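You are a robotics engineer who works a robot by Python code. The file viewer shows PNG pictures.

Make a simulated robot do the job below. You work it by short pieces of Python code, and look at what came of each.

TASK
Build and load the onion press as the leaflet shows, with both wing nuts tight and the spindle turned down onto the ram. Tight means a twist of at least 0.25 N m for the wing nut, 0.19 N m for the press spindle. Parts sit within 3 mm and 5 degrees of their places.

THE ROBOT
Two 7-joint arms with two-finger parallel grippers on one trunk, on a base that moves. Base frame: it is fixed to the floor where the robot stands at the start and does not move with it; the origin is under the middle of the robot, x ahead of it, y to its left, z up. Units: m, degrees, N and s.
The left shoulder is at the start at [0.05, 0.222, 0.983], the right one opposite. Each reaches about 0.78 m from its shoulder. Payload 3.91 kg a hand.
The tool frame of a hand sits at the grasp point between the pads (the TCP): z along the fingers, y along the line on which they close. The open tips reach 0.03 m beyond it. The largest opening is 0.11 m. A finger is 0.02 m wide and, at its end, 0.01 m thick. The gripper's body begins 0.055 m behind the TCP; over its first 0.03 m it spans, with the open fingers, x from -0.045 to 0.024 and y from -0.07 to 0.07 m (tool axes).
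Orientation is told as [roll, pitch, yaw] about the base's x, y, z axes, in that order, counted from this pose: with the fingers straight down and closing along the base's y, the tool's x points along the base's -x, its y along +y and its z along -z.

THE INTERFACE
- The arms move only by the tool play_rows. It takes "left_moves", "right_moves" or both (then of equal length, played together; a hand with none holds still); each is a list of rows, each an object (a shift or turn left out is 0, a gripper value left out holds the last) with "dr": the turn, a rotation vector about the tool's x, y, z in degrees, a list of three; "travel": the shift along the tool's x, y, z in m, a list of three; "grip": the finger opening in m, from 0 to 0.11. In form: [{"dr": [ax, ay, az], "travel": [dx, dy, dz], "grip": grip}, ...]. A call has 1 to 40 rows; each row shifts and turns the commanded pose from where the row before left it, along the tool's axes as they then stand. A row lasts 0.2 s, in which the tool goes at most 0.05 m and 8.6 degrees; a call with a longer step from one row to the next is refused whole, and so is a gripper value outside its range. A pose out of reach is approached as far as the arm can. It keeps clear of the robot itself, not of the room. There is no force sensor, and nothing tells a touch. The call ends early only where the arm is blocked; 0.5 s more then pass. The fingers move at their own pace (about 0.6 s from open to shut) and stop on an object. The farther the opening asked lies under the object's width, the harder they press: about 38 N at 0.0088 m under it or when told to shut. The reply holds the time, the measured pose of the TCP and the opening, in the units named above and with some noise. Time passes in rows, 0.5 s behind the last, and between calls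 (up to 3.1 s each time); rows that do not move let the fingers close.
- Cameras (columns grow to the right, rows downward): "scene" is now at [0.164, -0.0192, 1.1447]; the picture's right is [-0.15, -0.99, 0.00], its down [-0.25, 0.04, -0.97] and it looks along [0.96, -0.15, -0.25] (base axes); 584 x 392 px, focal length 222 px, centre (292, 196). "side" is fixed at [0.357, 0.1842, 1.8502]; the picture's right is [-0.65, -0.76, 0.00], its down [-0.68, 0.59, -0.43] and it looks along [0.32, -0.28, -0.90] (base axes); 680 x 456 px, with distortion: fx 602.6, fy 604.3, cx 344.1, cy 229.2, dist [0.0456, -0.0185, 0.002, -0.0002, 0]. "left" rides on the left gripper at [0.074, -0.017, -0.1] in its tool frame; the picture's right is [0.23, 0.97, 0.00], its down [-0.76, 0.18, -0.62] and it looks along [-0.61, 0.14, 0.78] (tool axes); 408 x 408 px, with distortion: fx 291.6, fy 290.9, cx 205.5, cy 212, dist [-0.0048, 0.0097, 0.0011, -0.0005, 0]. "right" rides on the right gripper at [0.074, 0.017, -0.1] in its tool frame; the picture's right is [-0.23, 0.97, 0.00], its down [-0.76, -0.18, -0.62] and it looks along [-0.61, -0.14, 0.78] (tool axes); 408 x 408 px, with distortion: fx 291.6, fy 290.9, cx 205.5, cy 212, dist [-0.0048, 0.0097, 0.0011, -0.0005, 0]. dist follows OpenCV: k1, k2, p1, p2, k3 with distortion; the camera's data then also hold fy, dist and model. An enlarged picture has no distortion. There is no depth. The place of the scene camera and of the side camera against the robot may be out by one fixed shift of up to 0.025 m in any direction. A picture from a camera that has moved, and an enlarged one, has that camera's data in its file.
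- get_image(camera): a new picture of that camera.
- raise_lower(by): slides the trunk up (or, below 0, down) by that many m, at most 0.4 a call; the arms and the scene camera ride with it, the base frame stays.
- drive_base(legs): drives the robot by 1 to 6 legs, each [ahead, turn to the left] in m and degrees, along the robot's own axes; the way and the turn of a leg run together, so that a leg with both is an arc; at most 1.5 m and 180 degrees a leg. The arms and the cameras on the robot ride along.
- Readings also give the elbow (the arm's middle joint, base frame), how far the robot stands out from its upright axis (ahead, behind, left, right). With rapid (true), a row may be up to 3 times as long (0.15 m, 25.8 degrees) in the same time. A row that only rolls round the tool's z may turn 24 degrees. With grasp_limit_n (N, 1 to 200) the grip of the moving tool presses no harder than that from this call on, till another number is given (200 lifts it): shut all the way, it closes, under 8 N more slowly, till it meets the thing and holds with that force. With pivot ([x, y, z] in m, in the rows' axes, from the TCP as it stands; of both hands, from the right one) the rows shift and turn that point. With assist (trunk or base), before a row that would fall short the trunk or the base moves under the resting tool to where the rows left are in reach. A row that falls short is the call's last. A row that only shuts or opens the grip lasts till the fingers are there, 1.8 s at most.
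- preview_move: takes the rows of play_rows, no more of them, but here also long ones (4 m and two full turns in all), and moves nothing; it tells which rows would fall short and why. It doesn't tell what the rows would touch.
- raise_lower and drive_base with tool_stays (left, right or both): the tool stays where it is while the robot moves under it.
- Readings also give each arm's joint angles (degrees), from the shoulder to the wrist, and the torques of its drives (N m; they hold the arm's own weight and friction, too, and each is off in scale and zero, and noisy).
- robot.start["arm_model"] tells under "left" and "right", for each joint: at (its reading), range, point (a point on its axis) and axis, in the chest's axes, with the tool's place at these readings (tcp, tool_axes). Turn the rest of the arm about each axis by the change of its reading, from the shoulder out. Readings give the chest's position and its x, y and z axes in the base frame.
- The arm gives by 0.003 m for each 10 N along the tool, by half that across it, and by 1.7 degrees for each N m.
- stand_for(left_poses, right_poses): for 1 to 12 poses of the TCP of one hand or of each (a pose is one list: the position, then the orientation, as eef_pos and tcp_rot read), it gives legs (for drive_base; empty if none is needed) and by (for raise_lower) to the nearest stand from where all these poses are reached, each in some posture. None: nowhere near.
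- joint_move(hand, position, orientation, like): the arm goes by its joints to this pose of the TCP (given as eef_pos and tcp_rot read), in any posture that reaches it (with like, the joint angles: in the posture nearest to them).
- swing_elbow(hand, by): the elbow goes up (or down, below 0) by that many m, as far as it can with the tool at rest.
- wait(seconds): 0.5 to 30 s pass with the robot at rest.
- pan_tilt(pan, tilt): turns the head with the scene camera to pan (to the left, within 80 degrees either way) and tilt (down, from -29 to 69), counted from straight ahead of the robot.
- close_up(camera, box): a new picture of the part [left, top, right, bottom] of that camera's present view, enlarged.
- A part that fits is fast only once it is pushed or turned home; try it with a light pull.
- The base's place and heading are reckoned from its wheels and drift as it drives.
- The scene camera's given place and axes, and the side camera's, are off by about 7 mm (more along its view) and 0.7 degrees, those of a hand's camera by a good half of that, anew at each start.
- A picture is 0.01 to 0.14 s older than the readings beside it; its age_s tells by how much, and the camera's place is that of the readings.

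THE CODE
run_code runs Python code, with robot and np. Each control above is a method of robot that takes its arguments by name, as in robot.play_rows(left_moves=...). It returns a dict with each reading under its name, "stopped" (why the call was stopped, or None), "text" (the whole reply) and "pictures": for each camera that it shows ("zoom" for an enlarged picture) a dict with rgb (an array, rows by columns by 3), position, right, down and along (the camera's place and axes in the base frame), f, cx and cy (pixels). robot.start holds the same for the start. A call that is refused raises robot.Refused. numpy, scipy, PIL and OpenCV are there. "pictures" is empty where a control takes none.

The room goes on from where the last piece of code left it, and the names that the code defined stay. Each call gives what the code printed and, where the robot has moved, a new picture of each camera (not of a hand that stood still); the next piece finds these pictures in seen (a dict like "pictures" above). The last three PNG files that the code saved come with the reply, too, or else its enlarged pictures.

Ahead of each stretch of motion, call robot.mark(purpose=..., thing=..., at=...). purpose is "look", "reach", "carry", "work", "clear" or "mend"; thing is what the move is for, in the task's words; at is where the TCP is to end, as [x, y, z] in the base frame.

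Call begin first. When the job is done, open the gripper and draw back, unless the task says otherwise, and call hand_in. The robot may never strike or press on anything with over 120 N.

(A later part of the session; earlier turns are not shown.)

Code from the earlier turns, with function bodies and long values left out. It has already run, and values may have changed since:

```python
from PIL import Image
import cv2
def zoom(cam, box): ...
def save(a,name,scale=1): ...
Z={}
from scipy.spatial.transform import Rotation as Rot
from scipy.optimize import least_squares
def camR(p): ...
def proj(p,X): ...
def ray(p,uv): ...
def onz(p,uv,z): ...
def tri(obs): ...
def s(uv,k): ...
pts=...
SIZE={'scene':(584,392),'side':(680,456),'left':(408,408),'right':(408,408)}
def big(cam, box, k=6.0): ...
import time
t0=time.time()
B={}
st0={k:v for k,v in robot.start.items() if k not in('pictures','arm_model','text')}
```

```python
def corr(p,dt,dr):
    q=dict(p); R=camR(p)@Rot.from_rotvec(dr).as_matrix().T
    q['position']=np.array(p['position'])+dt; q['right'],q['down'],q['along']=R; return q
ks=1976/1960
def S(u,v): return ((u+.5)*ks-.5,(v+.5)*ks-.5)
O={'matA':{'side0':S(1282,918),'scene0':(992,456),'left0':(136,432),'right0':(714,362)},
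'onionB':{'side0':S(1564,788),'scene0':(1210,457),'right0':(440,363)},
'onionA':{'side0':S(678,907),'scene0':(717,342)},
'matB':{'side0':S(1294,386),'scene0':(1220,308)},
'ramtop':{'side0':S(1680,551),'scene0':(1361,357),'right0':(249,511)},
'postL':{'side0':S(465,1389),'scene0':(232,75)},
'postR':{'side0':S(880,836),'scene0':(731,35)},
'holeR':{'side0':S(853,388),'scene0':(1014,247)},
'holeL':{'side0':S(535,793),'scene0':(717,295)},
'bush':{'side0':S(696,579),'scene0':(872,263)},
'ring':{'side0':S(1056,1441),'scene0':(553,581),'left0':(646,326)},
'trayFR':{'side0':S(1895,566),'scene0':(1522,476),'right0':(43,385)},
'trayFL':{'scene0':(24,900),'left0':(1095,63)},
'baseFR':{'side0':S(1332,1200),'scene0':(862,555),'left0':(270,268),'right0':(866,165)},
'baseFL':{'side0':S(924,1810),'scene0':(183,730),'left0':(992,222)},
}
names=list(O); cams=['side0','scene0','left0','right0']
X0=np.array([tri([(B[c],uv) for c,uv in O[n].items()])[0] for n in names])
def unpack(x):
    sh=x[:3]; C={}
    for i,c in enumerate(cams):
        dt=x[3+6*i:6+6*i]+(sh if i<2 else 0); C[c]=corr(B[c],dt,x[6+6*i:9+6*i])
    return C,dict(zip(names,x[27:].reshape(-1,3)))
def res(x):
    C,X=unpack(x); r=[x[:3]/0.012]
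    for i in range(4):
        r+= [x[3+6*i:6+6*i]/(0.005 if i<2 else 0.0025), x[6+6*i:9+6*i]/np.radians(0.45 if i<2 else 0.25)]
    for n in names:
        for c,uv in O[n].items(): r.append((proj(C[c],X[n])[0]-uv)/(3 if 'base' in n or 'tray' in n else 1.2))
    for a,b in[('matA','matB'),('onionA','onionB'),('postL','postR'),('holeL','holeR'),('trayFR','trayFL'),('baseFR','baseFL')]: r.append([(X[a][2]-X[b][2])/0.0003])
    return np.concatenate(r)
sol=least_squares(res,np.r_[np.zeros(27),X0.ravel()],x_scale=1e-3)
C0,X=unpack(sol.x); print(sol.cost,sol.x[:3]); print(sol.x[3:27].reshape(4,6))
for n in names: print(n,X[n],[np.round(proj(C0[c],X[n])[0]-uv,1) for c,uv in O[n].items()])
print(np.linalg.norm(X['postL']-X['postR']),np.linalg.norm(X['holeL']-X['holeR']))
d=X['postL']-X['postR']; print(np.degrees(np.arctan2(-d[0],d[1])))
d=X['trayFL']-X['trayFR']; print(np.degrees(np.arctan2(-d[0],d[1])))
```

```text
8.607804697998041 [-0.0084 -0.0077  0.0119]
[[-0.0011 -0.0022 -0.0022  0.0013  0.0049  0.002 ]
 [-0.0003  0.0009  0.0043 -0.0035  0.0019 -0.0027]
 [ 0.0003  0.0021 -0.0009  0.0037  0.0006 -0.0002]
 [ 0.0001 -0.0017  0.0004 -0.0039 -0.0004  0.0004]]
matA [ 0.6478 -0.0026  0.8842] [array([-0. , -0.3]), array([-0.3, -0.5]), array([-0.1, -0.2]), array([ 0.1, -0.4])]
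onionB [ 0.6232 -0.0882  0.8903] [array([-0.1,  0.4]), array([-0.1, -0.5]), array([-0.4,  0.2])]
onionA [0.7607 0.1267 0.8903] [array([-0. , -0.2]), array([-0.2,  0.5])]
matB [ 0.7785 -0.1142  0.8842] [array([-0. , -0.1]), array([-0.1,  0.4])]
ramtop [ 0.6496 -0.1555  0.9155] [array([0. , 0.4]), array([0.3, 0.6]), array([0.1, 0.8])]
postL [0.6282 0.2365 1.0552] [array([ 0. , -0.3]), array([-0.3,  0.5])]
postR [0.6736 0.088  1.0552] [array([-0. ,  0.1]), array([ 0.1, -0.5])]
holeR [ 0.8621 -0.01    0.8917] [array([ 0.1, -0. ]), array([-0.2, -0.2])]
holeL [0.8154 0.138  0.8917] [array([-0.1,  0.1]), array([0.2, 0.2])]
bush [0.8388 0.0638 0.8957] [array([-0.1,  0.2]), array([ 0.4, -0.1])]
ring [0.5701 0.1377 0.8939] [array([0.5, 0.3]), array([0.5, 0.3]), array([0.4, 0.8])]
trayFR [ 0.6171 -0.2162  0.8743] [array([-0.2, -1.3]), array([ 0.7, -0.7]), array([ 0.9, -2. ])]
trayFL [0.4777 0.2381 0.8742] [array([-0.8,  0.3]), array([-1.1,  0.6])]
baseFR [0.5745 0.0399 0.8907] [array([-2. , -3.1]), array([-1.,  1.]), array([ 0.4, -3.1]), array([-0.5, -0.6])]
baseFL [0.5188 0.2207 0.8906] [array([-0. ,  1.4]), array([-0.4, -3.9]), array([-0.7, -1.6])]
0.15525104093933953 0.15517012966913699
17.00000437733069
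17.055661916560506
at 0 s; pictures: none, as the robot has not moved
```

```python
from PIL import ImageDraw
TH=np.radians(17.0); U=np.array([np.cos(TH),np.sin(TH),0]); V=np.array([-np.sin(TH),np.cos(TH),0]); W_=np.array([0,0,1.])
def uvz(X): X=np.array(X); return np.stack([X@U,X@V,X[...,2]],-1)
def xyz(u,v,z): return u*U+v*V+z*W_
def plane(p,c,ex,ey,half,px=0.0002,grid=0.01,label='',gain=1.0,hy=None,marks=()):
    hy=hy or half
    n=int(round(2*half/px)); m=int(round(2*hy/px)); a=(np.arange(n)-n/2)*px; b=(m/2-np.arange(m))*px
    P=np.array(c)+a[None,:,None]*ex+b[:,None,None]*ey
    uv=proj(p,P.reshape(-1,3)).reshape(m,n,2).astype(np.float32)
    im=cv2.remap(p['rgb'],uv[...,0],uv[...,1],cv2.INTER_CUBIC)
    if gain!=1: im=np.clip(255*(im/255.)**(1/gain),0,255).astype(np.uint8)
    im=Image.fromarray(im).convert('RGBA'); ov=Image.new('RGBA',im.size,(0,0,0,0)); d=ImageDraw.Draw(ov)
    if grid:
        for i in range(-int(half/grid),int(half/grid)+1):
            x=n/2+i*grid/px; d.line([(x,0),(x,m)],fill=(0,255,255,130 if i==0 else 60)); d.text((x+2,m-12),str(int(round(i*grid*1000))),fill=(255,255,0,255))
        for i in range(-int(hy/grid),int(hy/grid)+1):
            y=m/2-i*grid/px; d.line([(0,y),(n,y)],fill=(0,255,255,130 if i==0 else 60)); d.text((2,y-11),str(int(round(i*grid*1000))),fill=(255,255,0,255))
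    for M in marks:
        q=np.atleast_2d(proj(p,M)); dd=ray(p,q); nn=np.cross(ex,ey); t=((np.array(c)-p['position'])@nn)/(dd@nn); Q=p['position']+dd*t[:,None]-c
        for x,y in zip(n/2+Q@ex/px,m/2-Q@ey/px): d.ellipse([x-0.8,y-0.8,x+0.8,y+0.8],fill=(255,0,0,255))
    d.text((25,2),label,fill=(255,0,0,255))
    return np.array(Image.alpha_composite(im,ov).convert('RGB'))
def top(p,c,half,**k): return plane(p,c,-V,U,half,**k)   # up = away from robot, right = robot's right
def elev(p,c,half,**k):
    d=np.array(c)-p['position']; d[2]=0; d/=np.linalg.norm(d); return plane(p,c,np.cross(d,W_),W_,half,**k)
def sheet(ims,cols,name):
    h=max(i.shape[0] for i in ims); w=max(i.shape[1] for i in ims); rows=-(-len(ims)//cols)
    S_=np.zeros((rows*h,cols*w,3),np.uint8)
    for k,i in enumerate(ims): S_[k//cols*h:k//cols*h+i.shape[0],k%cols*w:k%cols*w+i.shape[1]]=i
    save(S_,name)
sd,sc=C0['side0'],C0['scene0']
X['glass']=tri([(sd,S(1482,428)),(sc,(1286,286))])[0]
X['pan']=tri([(sd,S(1111,578)),(sc,(1048,304))])[0]
X['basket']=tri([(sd,S(305,1114)),(sc,(445,265))])[0]
X['knob']=tri([(sd,S(1055,165)),(sc,(1153,139))])[0]
X['ped']=tri([(sd,S(774,1234)),(sc,(540,352))])[0]
X['nutA']=onz(sd,S(563,1181),0.884); X['nutB']=onz(sd,S(925,493),0.884)
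for n in X: print(n,X[n],uvz(X[n]))
sheet([top(sd,X[n],0.05,label=n) for n in['glass','pan','basket','matA','onionB','ped']],3,'a.png')
sheet([elev(sc,X[n],0.05,label=n) for n in['glass','pan','basket','matA','onionB','ped']],3,'b.png')
sheet([elev(sc,X[n]-[0,0,.02],0.05,label=n) for n in['ramtop','knob','postL']]+[top(sd,X[n],0.025,px=0.0001,grid=0.005,label=n) for n in['nutA','nutB','bush']],3,'c.png')
```

```text
matA [ 0.6478 -0.0026  0.8842] [ 0.6187 -0.1919  0.8842]
onionB [ 0.6232 -0.0882  0.8903] [ 0.5702 -0.2666  0.8903]
onionA [0.7607 0.1267 0.8903] [ 0.7645 -0.1012  0.8903]
matB [ 0.7785 -0.1142  0.8842] [ 0.7111 -0.3369  0.8842]
ramtop [ 0.6496 -0.1555  0.9155] [ 0.5758 -0.3387  0.9155]
postL [0.6282 0.2365 1.0552] [0.6699 0.0425 1.0552]
postR [0.6736 0.088  1.0552] [ 0.6699 -0.1128  1.0552]
holeR [ 0.8621 -0.01    0.8917] [ 0.8215 -0.2616  0.8917]
holeL [0.8154 0.138  0.8917] [ 0.8201 -0.1065  0.8917]
bush [0.8388 0.0638 0.8957] [ 0.8208 -0.1842  0.8957]
ring [0.5701 0.1377 0.8939] [ 0.5855 -0.035   0.8939]
trayFR [ 0.6171 -0.2162  0.8743] [ 0.5269 -0.3871  0.8743]
trayFL [0.4777 0.2381 0.8742] [0.5265 0.088  0.8742]
baseFR [0.5745 0.0399 0.8907] [ 0.561  -0.1298  0.8907]
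baseFL [0.5188 0.2207 0.8906] [0.5606 0.0594 0.8906]
glass [ 0.7153 -0.1361  0.9214] [ 0.6443 -0.3393  0.9214]
pan [ 0.7565 -0.0277  0.9018] [ 0.7153 -0.2477  0.9018]
basket [0.7575 0.2372 0.937 ] [0.7938 0.0054 0.937 ]
knob [ 0.8497 -0.0871  0.9546] [ 0.7871 -0.3317  0.9546]
ped [0.6495 0.1622 0.9405] [ 0.6685 -0.0348  0.9405]
nutA [0.7183 0.1971 0.884 ] [ 0.7445 -0.0216  0.884 ]
nutB [ 0.8231 -0.0066  0.884 ] [ 0.7852 -0.247   0.884 ]
at 0 s; pictures: a.png, b.png, c.png
```

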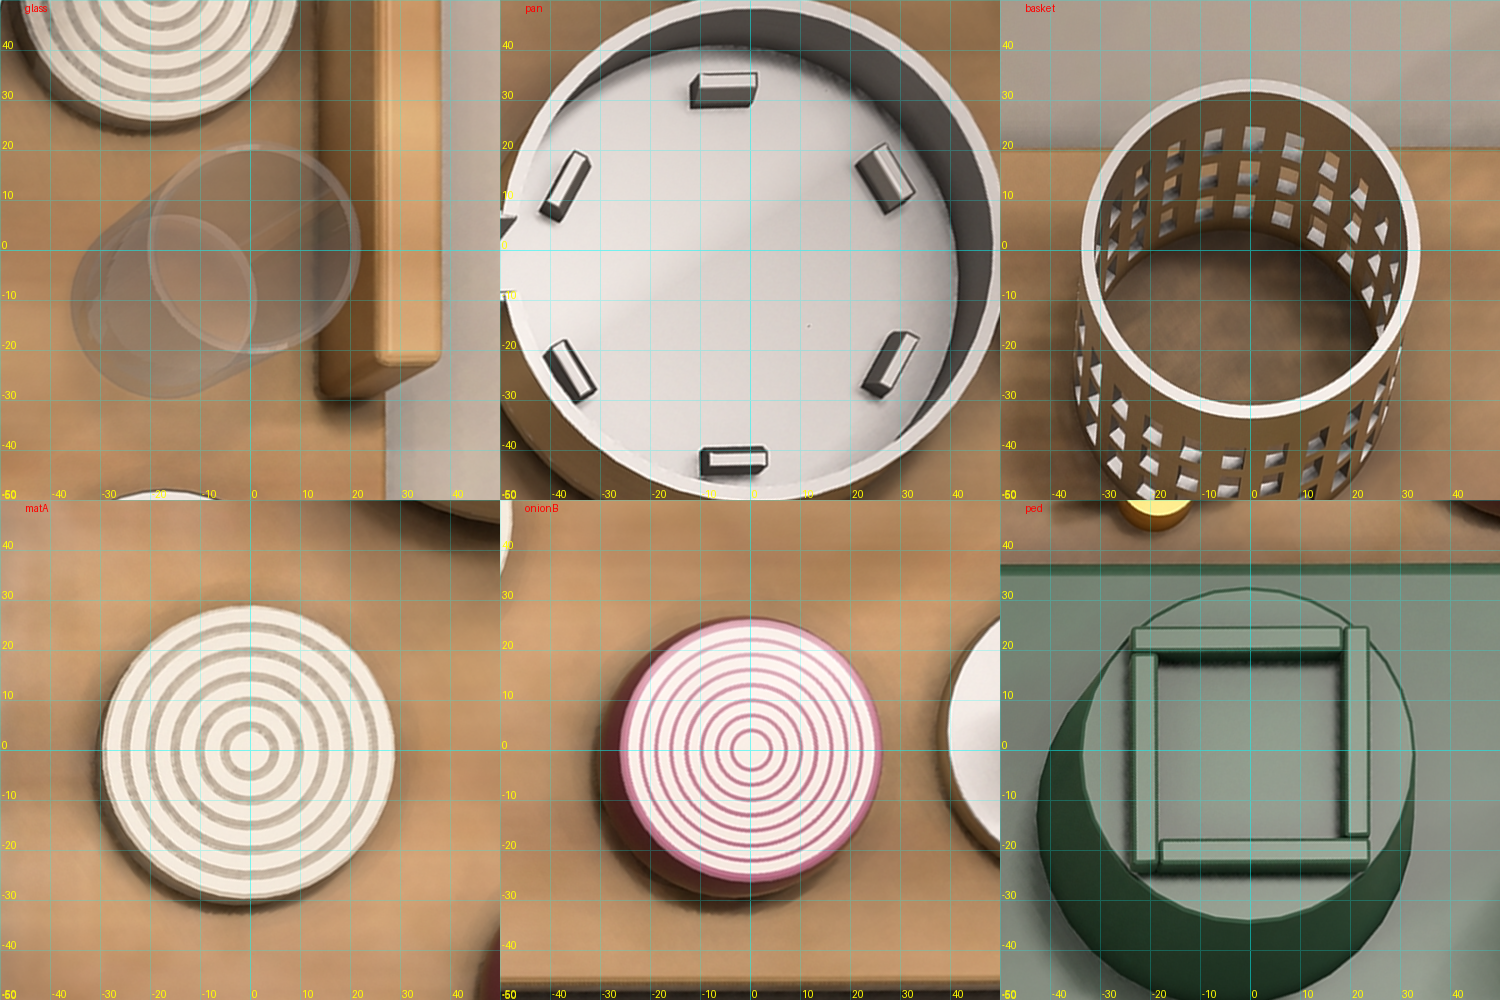

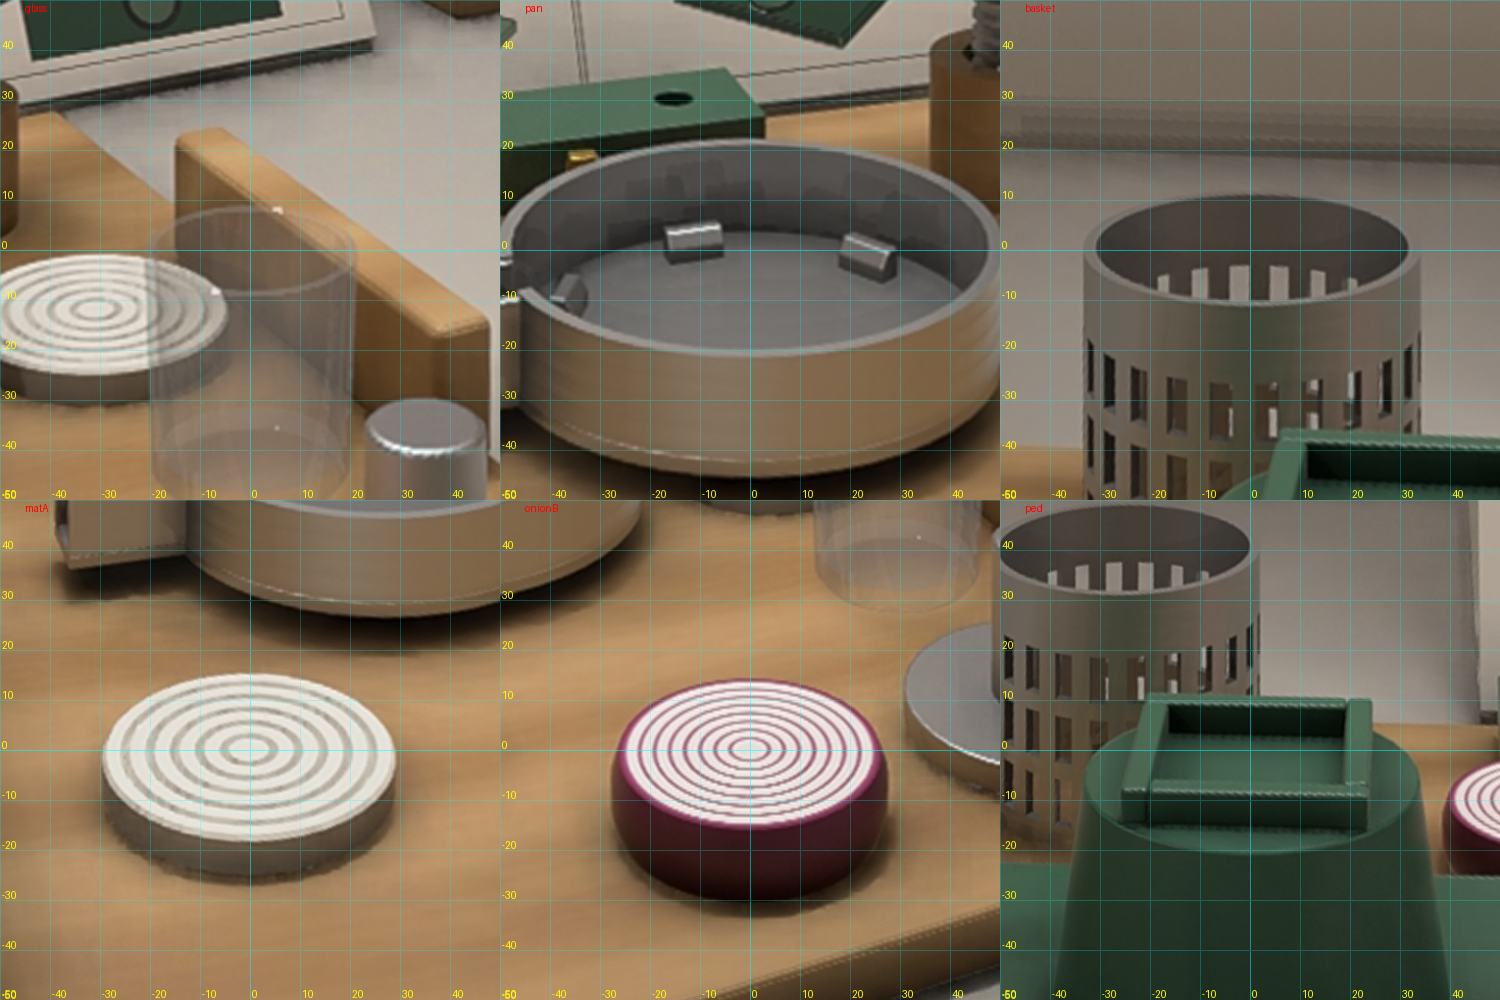

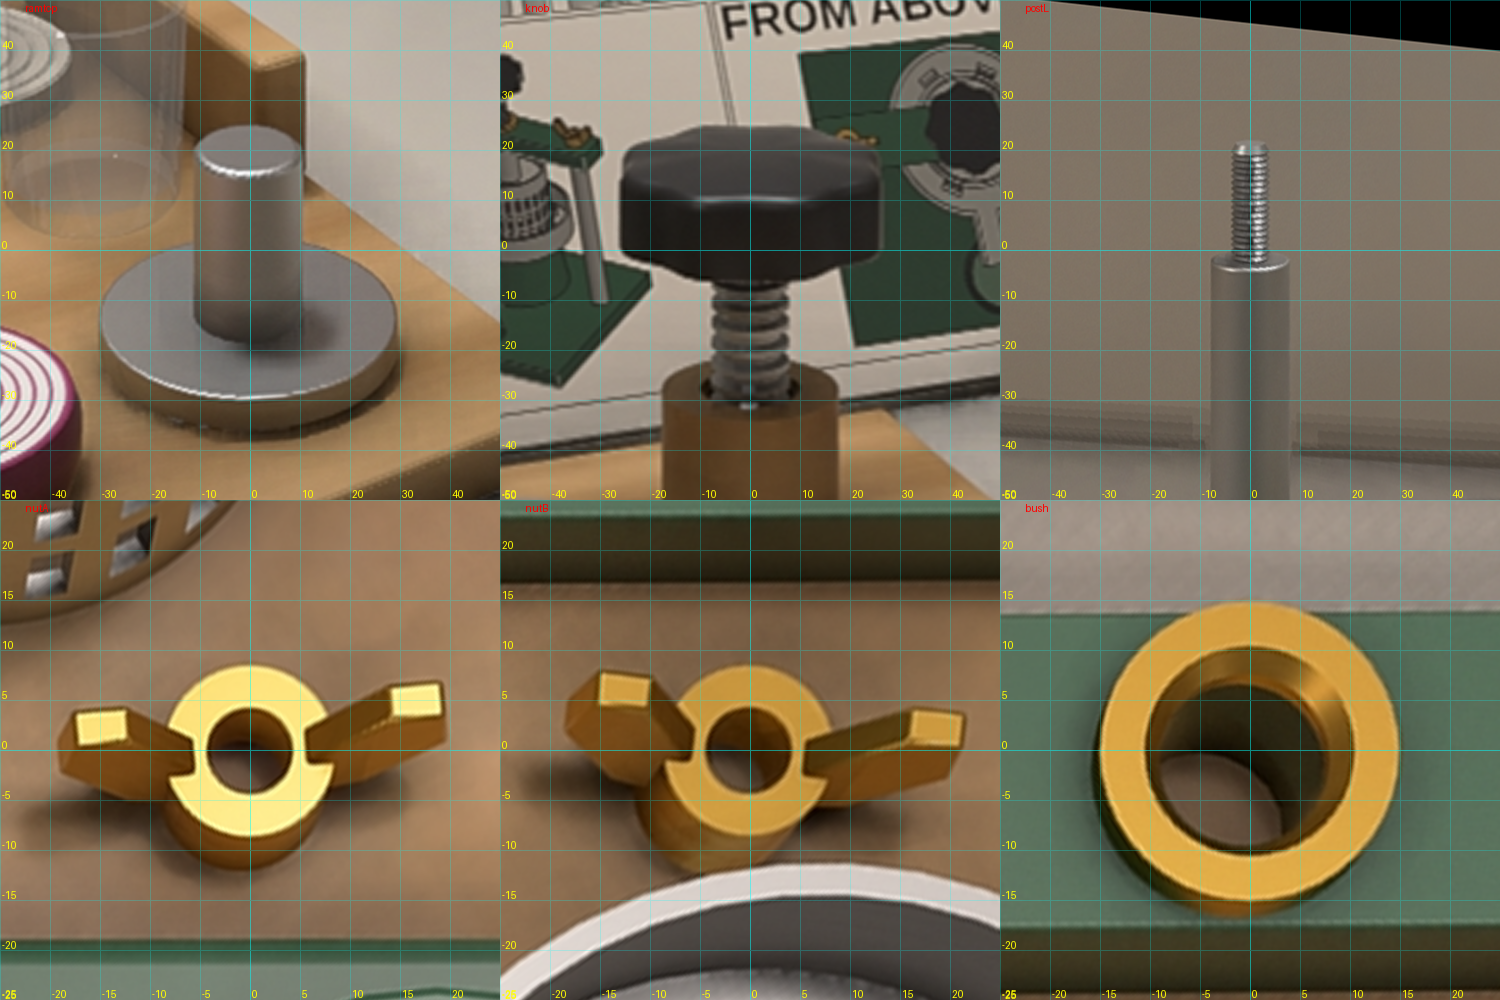

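```python
AM=robot.start['arm_model']
R0=np.diag([-1.,1,-1])
def rpy2R(r): return Rot.from_euler('xyz',r,degrees=True).as_matrix()@R0
def R2rpy(R): return Rot.from_matrix(R@R0).as_euler('xyz',degrees=True)
def fk(h,q,full=False):
    m=AM[h]; R=np.eye(3); t=np.zeros(3); ax=[];pt=[]
    for i in range(7):
        a=np.array(m['axis'][i]); a=a/np.linalg.norm(a); p=np.array(m['point'][i])
        ax.append(R@a); pt.append(R@p+t)
        Ri=Rot.from_rotvec(a*np.radians(q[i]-m['at'][i])).as_matrix()
        t=t+R@(p-Ri@p); R=R@Ri
    P=R@np.array(m['tcp'])+t; Rt=R@np.array(m['tool_axes']).T
    return (P,Rt,np.array(ax),np.array(pt)) if full else (P,Rt)
for h in('left','right'):
    P,Rt,ax,pt=fk(h,[0,0,0,0,0,0,0],True); print(h,P); print(pt); print(ax)
def pose(u,v,z,yaw): return list(np.round(xyz(u,v,z),4))+[0,0,yaw+17]
rp=[pose(.6443,-.3393,.93,0),pose(.7153,-.2477,.915,-45),pose(.8208,-.1842,.91,90),pose(.787,-.332,.965,0),pose(.785,-.247,.91,90),pose(.67,-.035,1.16,0),pose(.67,-.113,1.09,0),pose(.5855,-.035,.945,0)]
lp=[pose(.7938,.0054,.94,0),pose(.7445,-.0216,.91,90),pose(.67,.0425,1.09,0)]
r=robot.stand_for(left_poses=[[float(x) for x in p] for p in lp],right_poses=[[float(x) for x in p] for p in rp]); print(r['text'])
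r=robot.stand_for(right_poses=[[float(x) for x in p] for p in rp+lp]); print(r['text'])
p=robot.start['pictures']['side']
for z in(0.1,0.25,0.4): print(z,onz(p,[[400,455],[450,455],[500,455],[560,455],[620,455],[679,455]],z)[:,:2].round(2).tolist())
for nm,uv in[('tabletop edge',S(1960,585)),('edge2',S(1110,1895))]: print(nm,uvz(onz(sd,uv,0.864)))
```

```text
left [ 0.05    0.2223 -0.7757]
[[ 0.05    0.1578  0.    ]
 [ 0.05    0.2222  0.    ]
 [ 0.05    0.2222 -0.0893]
 [ 0.0699  0.2223 -0.2977]
 [ 0.05    0.2223 -0.3898]
 [ 0.0499  0.2223 -0.5857]
 [ 0.0499  0.2223 -0.6407]]
[[ 0.     -1.      0.    ]
 [ 1.      0.      0.0001]
 [-0.     -0.      1.    ]
 [ 0.0001 -1.     -0.0001]
 [-0.     -0.0001  1.    ]
 [ 0.0001 -1.     -0.    ]
 [-0.     -0.      1.    ]]
right [ 0.05   -0.2223 -0.7756]
[[ 0.05   -0.1578  0.    ]
 [ 0.05   -0.2222  0.    ]
 [ 0.05   -0.2222 -0.0893]
 [ 0.07   -0.2222 -0.2976]
 [ 0.05   -0.2222 -0.3897]
 [ 0.0499 -0.2223 -0.5856]
 [ 0.05   -0.2223 -0.6406]]
[[ 0.     -1.      0.    ]
 [-1.      0.      0.0001]
 [-0.0001 -0.0001 -1.    ]
 [-0.     -1.      0.0001]
 [ 0.     -0.0001 -1.    ]
 [-0.0001 -1.      0.0001]
 [ 0.     -0.0001 -1.    ]]
legs: None
by: None
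legs: [[0.0, 26.6], [0.1677, 0.0], [0.0, 33.4]]
by: 0.1
0.1 [[0.37, -0.03], [0.28, -0.13], [0.2, -0.24], [0.09, -0.36], [-0.01, -0.48], [-0.11, -0.6]]
0.25 [[0.37, -0.01], [0.29, -0.11], [0.21, -0.2], [0.11, -0.31], [0.02, -0.42], [-0.07, -0.53]]
0.4 [[0.37, 0.01], [0.3, -0.08], [0.22, -0.16], [0.14, -0.27], [0.05, -0.37], [-0.03, -0.47]]
tabletop edge [ 0.5082 -0.3965  0.864 ]
edge2 [0.5123 0.0502 0.864 ]
at 0 s; pictures: scene, side
```

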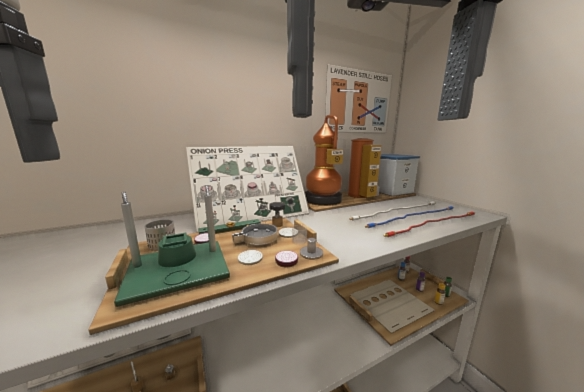

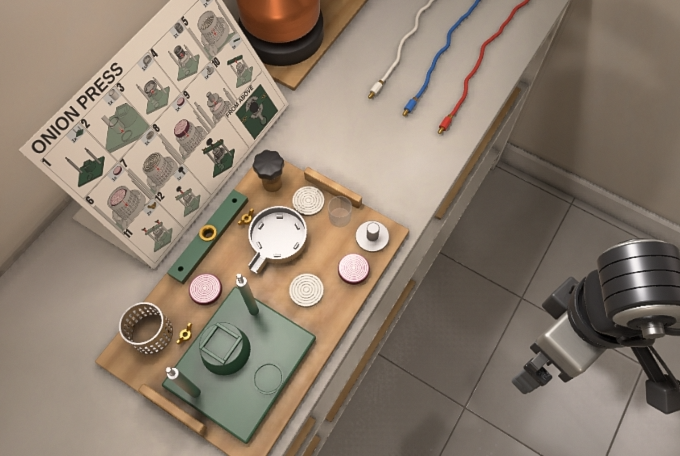

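```python
B['sceneAll0']=big('scene',[0,0,584,392],k=2.5)
LP={'BL':tri([(sd,S(379,798)),(sc,(668,312))]),'BR':None}
print(LP['BL'],uvz(LP['BL'][0]))
sa=corr(B['sceneAll0'],sol.x[:3]+sol.x[9:12],sol.x[12:15]); s0=corr(robot.start['pictures']['side'],sol.x[:3]+sol.x[3:6],sol.x[6:9])
s1=corr(robot.start['pictures']['scene'],sol.x[:3]+sol.x[9:12],sol.x[12:15])
a=tri([(s0,(20,150)),(s1,(186,147))]); print('leaflet TL',a,uvz(a[0]))
a=tri([(s0,(288,106)),(s1,(308,213))]); print('leaflet BR',a,uvz(a[0]))
robot.mark(purpose="look",thing="the floor by the table and the onion press",at=[0.32,-0.118,1.203])
r=robot.pan_tilt(pan=-58,tilt=42); print(r['text'])
g=robot.get_image(camera='scene'); print(g['text']); print(g.keys()); save(g['pictures']['scene']['rgb'],'a.png',2)
```

```text
(array([0.8556, 0.1733, 0.8675]), [0.0006, 0.0006]) [ 0.8689 -0.0844  0.8675]
leaflet TL (array([0.9952, 0.2154, 1.1293]), [0.0005, 0.0005]) [ 1.0147 -0.085   1.1293]
leaflet BR (array([ 0.9738, -0.221 ,  0.8716]), [0.0001, 0.0001]) [ 0.8666 -0.4961  0.8716]
time_s: 1.6
left_eef_pos: [0.3525, 0.195, 1.172]
left_tcp_rot: [0.0, -0.1, 0.2]
left_opening: 0.1101
left_joint angles: [157.6, 30.9, -117.5, 76.4, 142.0, -115.2, 43.1]
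left_joint torques: [7.19, -2.56, 3.53, -3.35, 0.04, -0.04, -0.04]
left_elbow: [0.1583, 0.3628, 1.2281]
right_eef_pos: [0.3197, -0.1176, 1.2033]
right_tcp_rot: [0.0, 0.0, 0.2]
right_opening: 0.1101
right_joint angles: [162.4, 18.6, -118.1, 70.1, -26.9, 115.2, -131.5]
right_joint torques: [6.62, 0.13, 2.45, -4.09, -0.01, 0.02, -0.03]
right_elbow: [0.145, -0.2985, 1.2557]
trunk travel left (down, up): [-0.225, 0.257]
robot x, y, heading: [0.0027, 0.0028, 0.0]
stands out: [0.401, 0.293, 0.434, 0.375]
chest position: [0.0001, -0.0002, 0.9817]
chest axes: [[1.0, 0.0, 0.0], [0.0, 1.0, 0.0], [0.0, 0.0, 1.0]]
head pan, tilt: [-58.0, 42.1]
taken
dict_keys(['stopped', 'text', 'taken', 'pictures'])
at 2 s; pictures: scene, side, a.png
```

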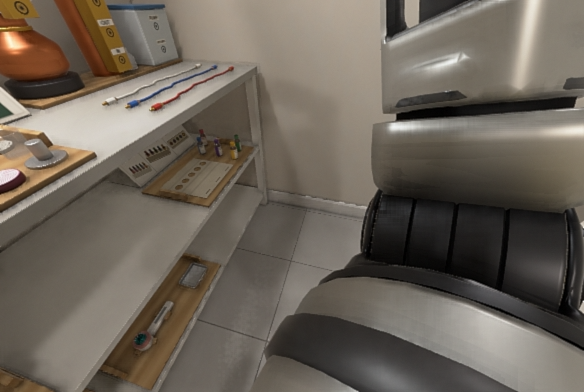

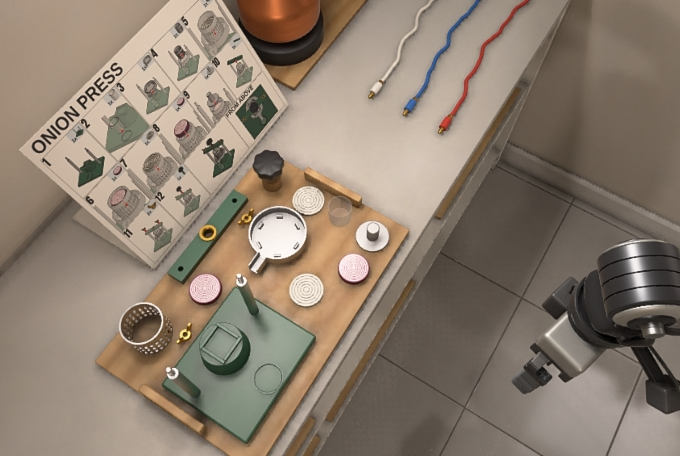

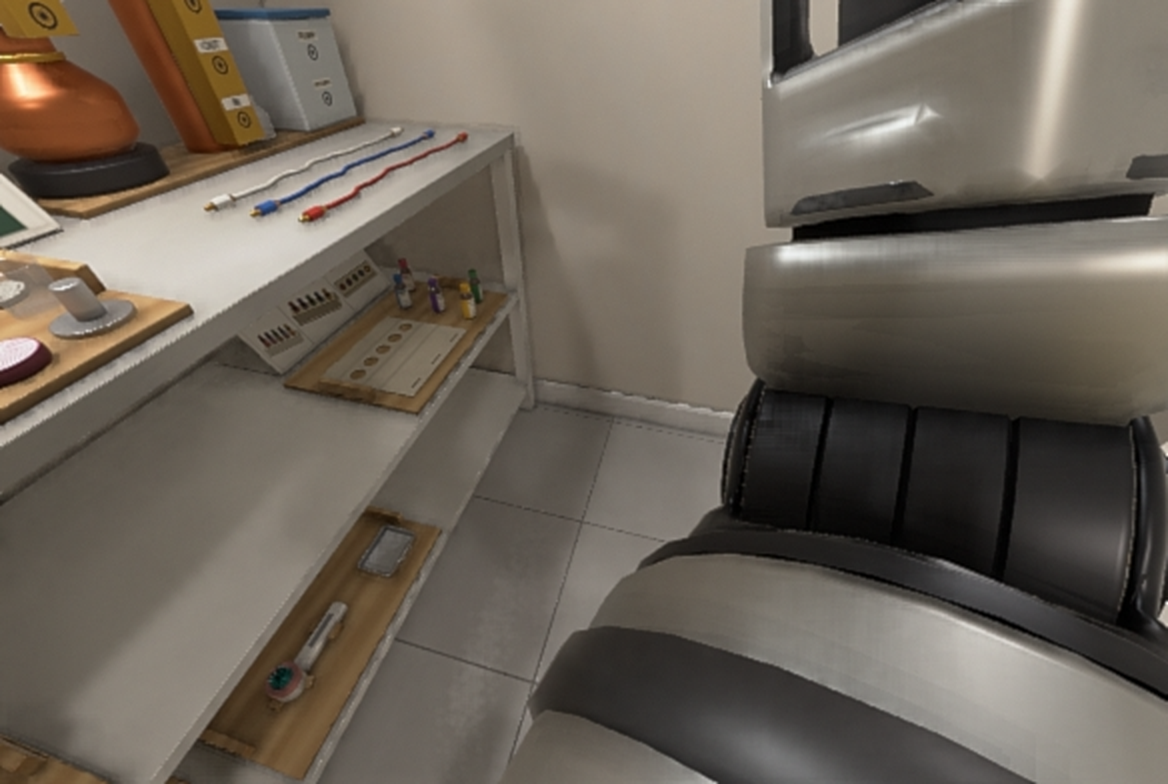

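```python
p=g['pictures']['scene']; print({k:v for k,v in p.items() if k!='rgb'})
pp=corr(p,sol.x[:3]+sol.x[9:12],sol.x[12:15])
for z in(0.05,0.15,0.3): print(z,onz(pp,[[160,391],[200,391],[245,391],[265,350],[320,280]],z)[:,:2].round(3).tolist())
print('leg foot',uvz(onz(pp,(265,203),0)))
for z in (0.1,0.15,0.2,0.25): print(z,uvz(onz(pp,[(162,391),(258,206)],z)))
for z in (0.5,0.55,0.6): print(z,uvz(onz(pp,[(84,391),(255,146)],z)))
for i in range(3):
    q=robot.get_image(camera='right')['pictures']['right']; print(q['position'],q['along'],q['right'])
```

```text
{'position': array([ 0.0973, -0.0917,  1.0876]), 'right': array([-0.8484, -0.5293,  0.    ]), 'down': array([-0.3546,  0.5683, -0.7425]), 'along': array([ 0.393 , -0.6299, -0.6699]), 'f': 221.7, 'cx': 292.0, 'cy': 196.0, 'age_s': 0.133}
0.05 [[0.553, 0.044], [0.432, -0.032], [0.294, -0.117], [0.308, -0.254], [0.253, -0.637]]
0.15 [[0.509, 0.03], [0.399, -0.038], [0.275, -0.115], [0.288, -0.24], [0.238, -0.586]]
0.3 [[0.443, 0.01], [0.35, -0.048], [0.246, -0.113], [0.256, -0.217], [0.214, -0.509]]
leg foot [ 0.5344 -1.1853  0.    ]
0.1 [[ 0.5123 -0.1216  0.1   ]
 [ 0.525  -1.0508  0.1   ]]
0.15 [[ 0.4896 -0.1215  0.15  ]
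 [ 0.5016 -1.0044  0.15  ]]
0.2 [[ 0.4669 -0.1214  0.2   ]
 [ 0.4783 -0.958   0.2   ]]
0.25 [[ 0.4441 -0.1213  0.25  ]
 [ 0.4549 -0.9117  0.25  ]]
0.5 [[ 0.4851 -0.08    0.5   ]
 [ 0.5236 -1.1109  0.5   ]]
0.55 [[ 0.4496 -0.0833  0.55  ]
 [ 0.4849 -1.0289  0.55  ]]
0.6 [[ 0.414  -0.0867  0.6   ]
 [ 0.4462 -0.9468  0.6   ]]
[ 0.2473 -0.0998  1.3041] [ 0.6068 -0.1414 -0.7822] [0.2278 0.9737 0.0005]
[ 0.2473 -0.0998  1.3041] [ 0.6068 -0.1414 -0.7822] [0.2278 0.9737 0.0005]
[ 0.2473 -0.0998  1.3041] [ 0.6068 -0.1414 -0.7822] [0.2278 0.9737 0.0005]
at 2 s; pictures: none, as the robot has not moved
```

```python
def rd(r): return {k:v for k,v in r.items() if k not in('pictures','text')}
robot.mark(purpose="reach",thing="the onion press parts on the tray",at=[0.481,0.19,1.203])
r=robot.drive_base(legs=[[0.178,42]]); print(r['text'])
if not r['stopped']:
    r=robot.raise_lower(by=0.15,tool_stays='right'); print(r['text'])
ST=rd(r)
```

```text
time_s: 4.2
left_eef_pos: [0.3011, 0.4423, 1.1697]
left_tcp_rot: [-0.1, 0.0, 41.0]
left_opening: 0.1101
left_joint angles: [157.5, 30.9, -117.5, 76.4, 141.9, -115.1, 43.2]
left_joint torques: [7.14, -2.87, 3.33, -3.64, 0.0, 0.01, -0.02]
left_elbow: [0.048, 0.4397, 1.221]
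right_eef_pos: [0.4811, 0.1852, 1.2029]
right_tcp_rot: [0.1, 0.0, 40.9]
right_opening: 0.1101
right_joint angles: [162.3, 18.6, -118.0, 70.1, -27.0, 115.1, -131.4]
right_joint torques: [6.64, 0.19, 2.48, -4.1, -0.03, 0.05, -0.05]
right_elbow: [0.472, -0.0683, 1.2528]
trunk travel left (down, up): [-0.225, 0.257]
robot x, y, heading: [0.1603, 0.0599, 40.8]
stands out: [0.402, 0.293, 0.434, 0.374]
chest position: [0.1637, 0.0624, 0.9845]
chest axes: [[0.7549, 0.6558, 0.0], [-0.6558, 0.7549, -0.0001], [-0.0001, 0.0001, 1.0]]
head pan, tilt: [-58.0, 42.1]
time_s: 7.0
left_eef_pos: [0.3007, 0.4418, 1.3212]
left_tcp_rot: [0.0, 0.0, 41.1]
left_opening: 0.1101
left_joint angles: [157.6, 30.9, -117.5, 76.3, 142.0, -115.2, 43.1]
left_joint torques: [7.6, -3.16, 3.43, -3.77, 0.1, -0.09, -0.05]
left_elbow: [0.0492, 0.4407, 1.3713]
right_eef_pos: [0.4817, 0.1845, 1.2028]
right_tcp_rot: [0.1, 0.0, 40.9]
right_opening: 0.1101
right_joint angles: [159.8, 28.9, -122.7, 104.7, -32.4, 88.9, -123.3]
right_joint torques: [7.32, -0.48, 3.53, -4.85, 0.03, 0.11, -0.07]
right_elbow: [0.5085, -0.1029, 1.3769]
trunk travel left (down, up): [-0.375, 0.107]
robot x, y, heading: [0.1605, 0.0601, 40.8]
stands out: [0.402, 0.293, 0.434, 0.42]
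chest position: [0.1633, 0.0618, 1.1331]
chest axes: [[0.7547, 0.656, 0.0], [-0.656, 0.7547, 0.0], [0.0, 0.0, 1.0]]
head pan, tilt: [-58.0, 42.1]
at 7 s; pictures: scene, right, left, side
```

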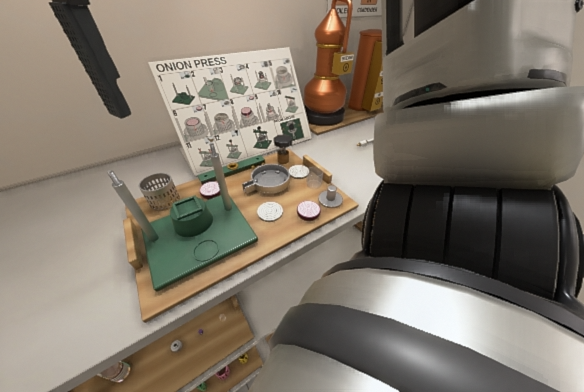

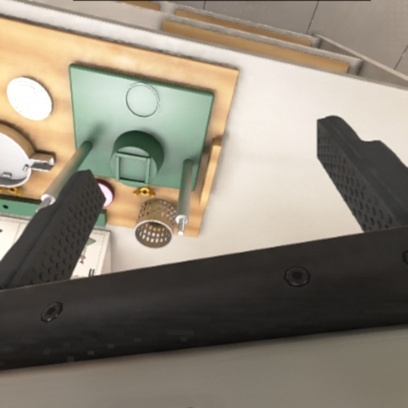

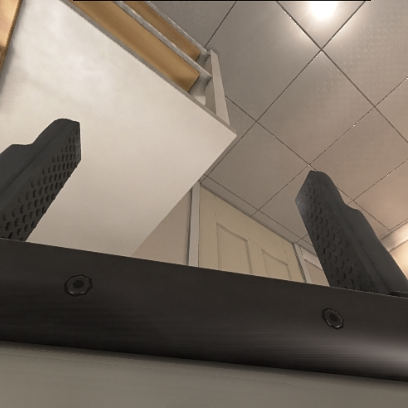

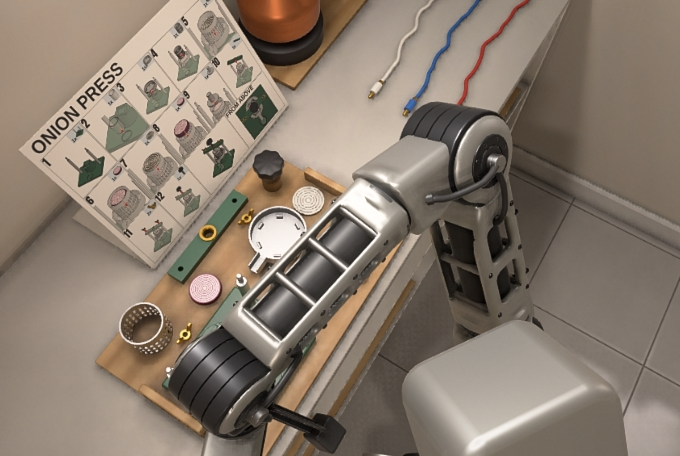

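```python
B['scene1']=big('scene',[95,130,365,325]); B['right1']=big('right',[0,30,408,295])
RD={'right1':ST,'right0':st0}
for k in('scene1','right1'): print({a:b for a,b in B[k].items() if a!='rgb'},B[k]['rgb'].shape)
save(B['scene1']['rgb'],'a.png'); save(B['right1']['rgb'][:,:1600],'b.png'); save(B['right1']['rgb'][400:,1600:],'c.png')
```

```text
{'position': array([0.297 , 0.0574, 1.237 ]), 'right': array([-0.2932, -0.9561,  0.    ]), 'down': array([-0.6405,  0.1964, -0.7425]), 'along': array([ 0.7098, -0.2177, -0.6699]), 'f': 1329.5, 'cx': 1182.0001505343973, 'cy': 395.9319753457607, 'cam': 'scene'} (1169, 1620, 3)
{'position': array([0.4166, 0.1497, 1.302 ]), 'right': array([-0.4652,  0.8852,  0.0005]), 'down': array([0.6926, 0.3637, 0.6229]), 'along': array([ 0.5513,  0.2901, -0.7823]), 'f': 1742.5, 'cx': 1228.4, 'cy': 1092.8340907783468, 'cam': 'right'} (1589, 2441, 3)
at 7 s; pictures: a.png, b.png, c.png
```

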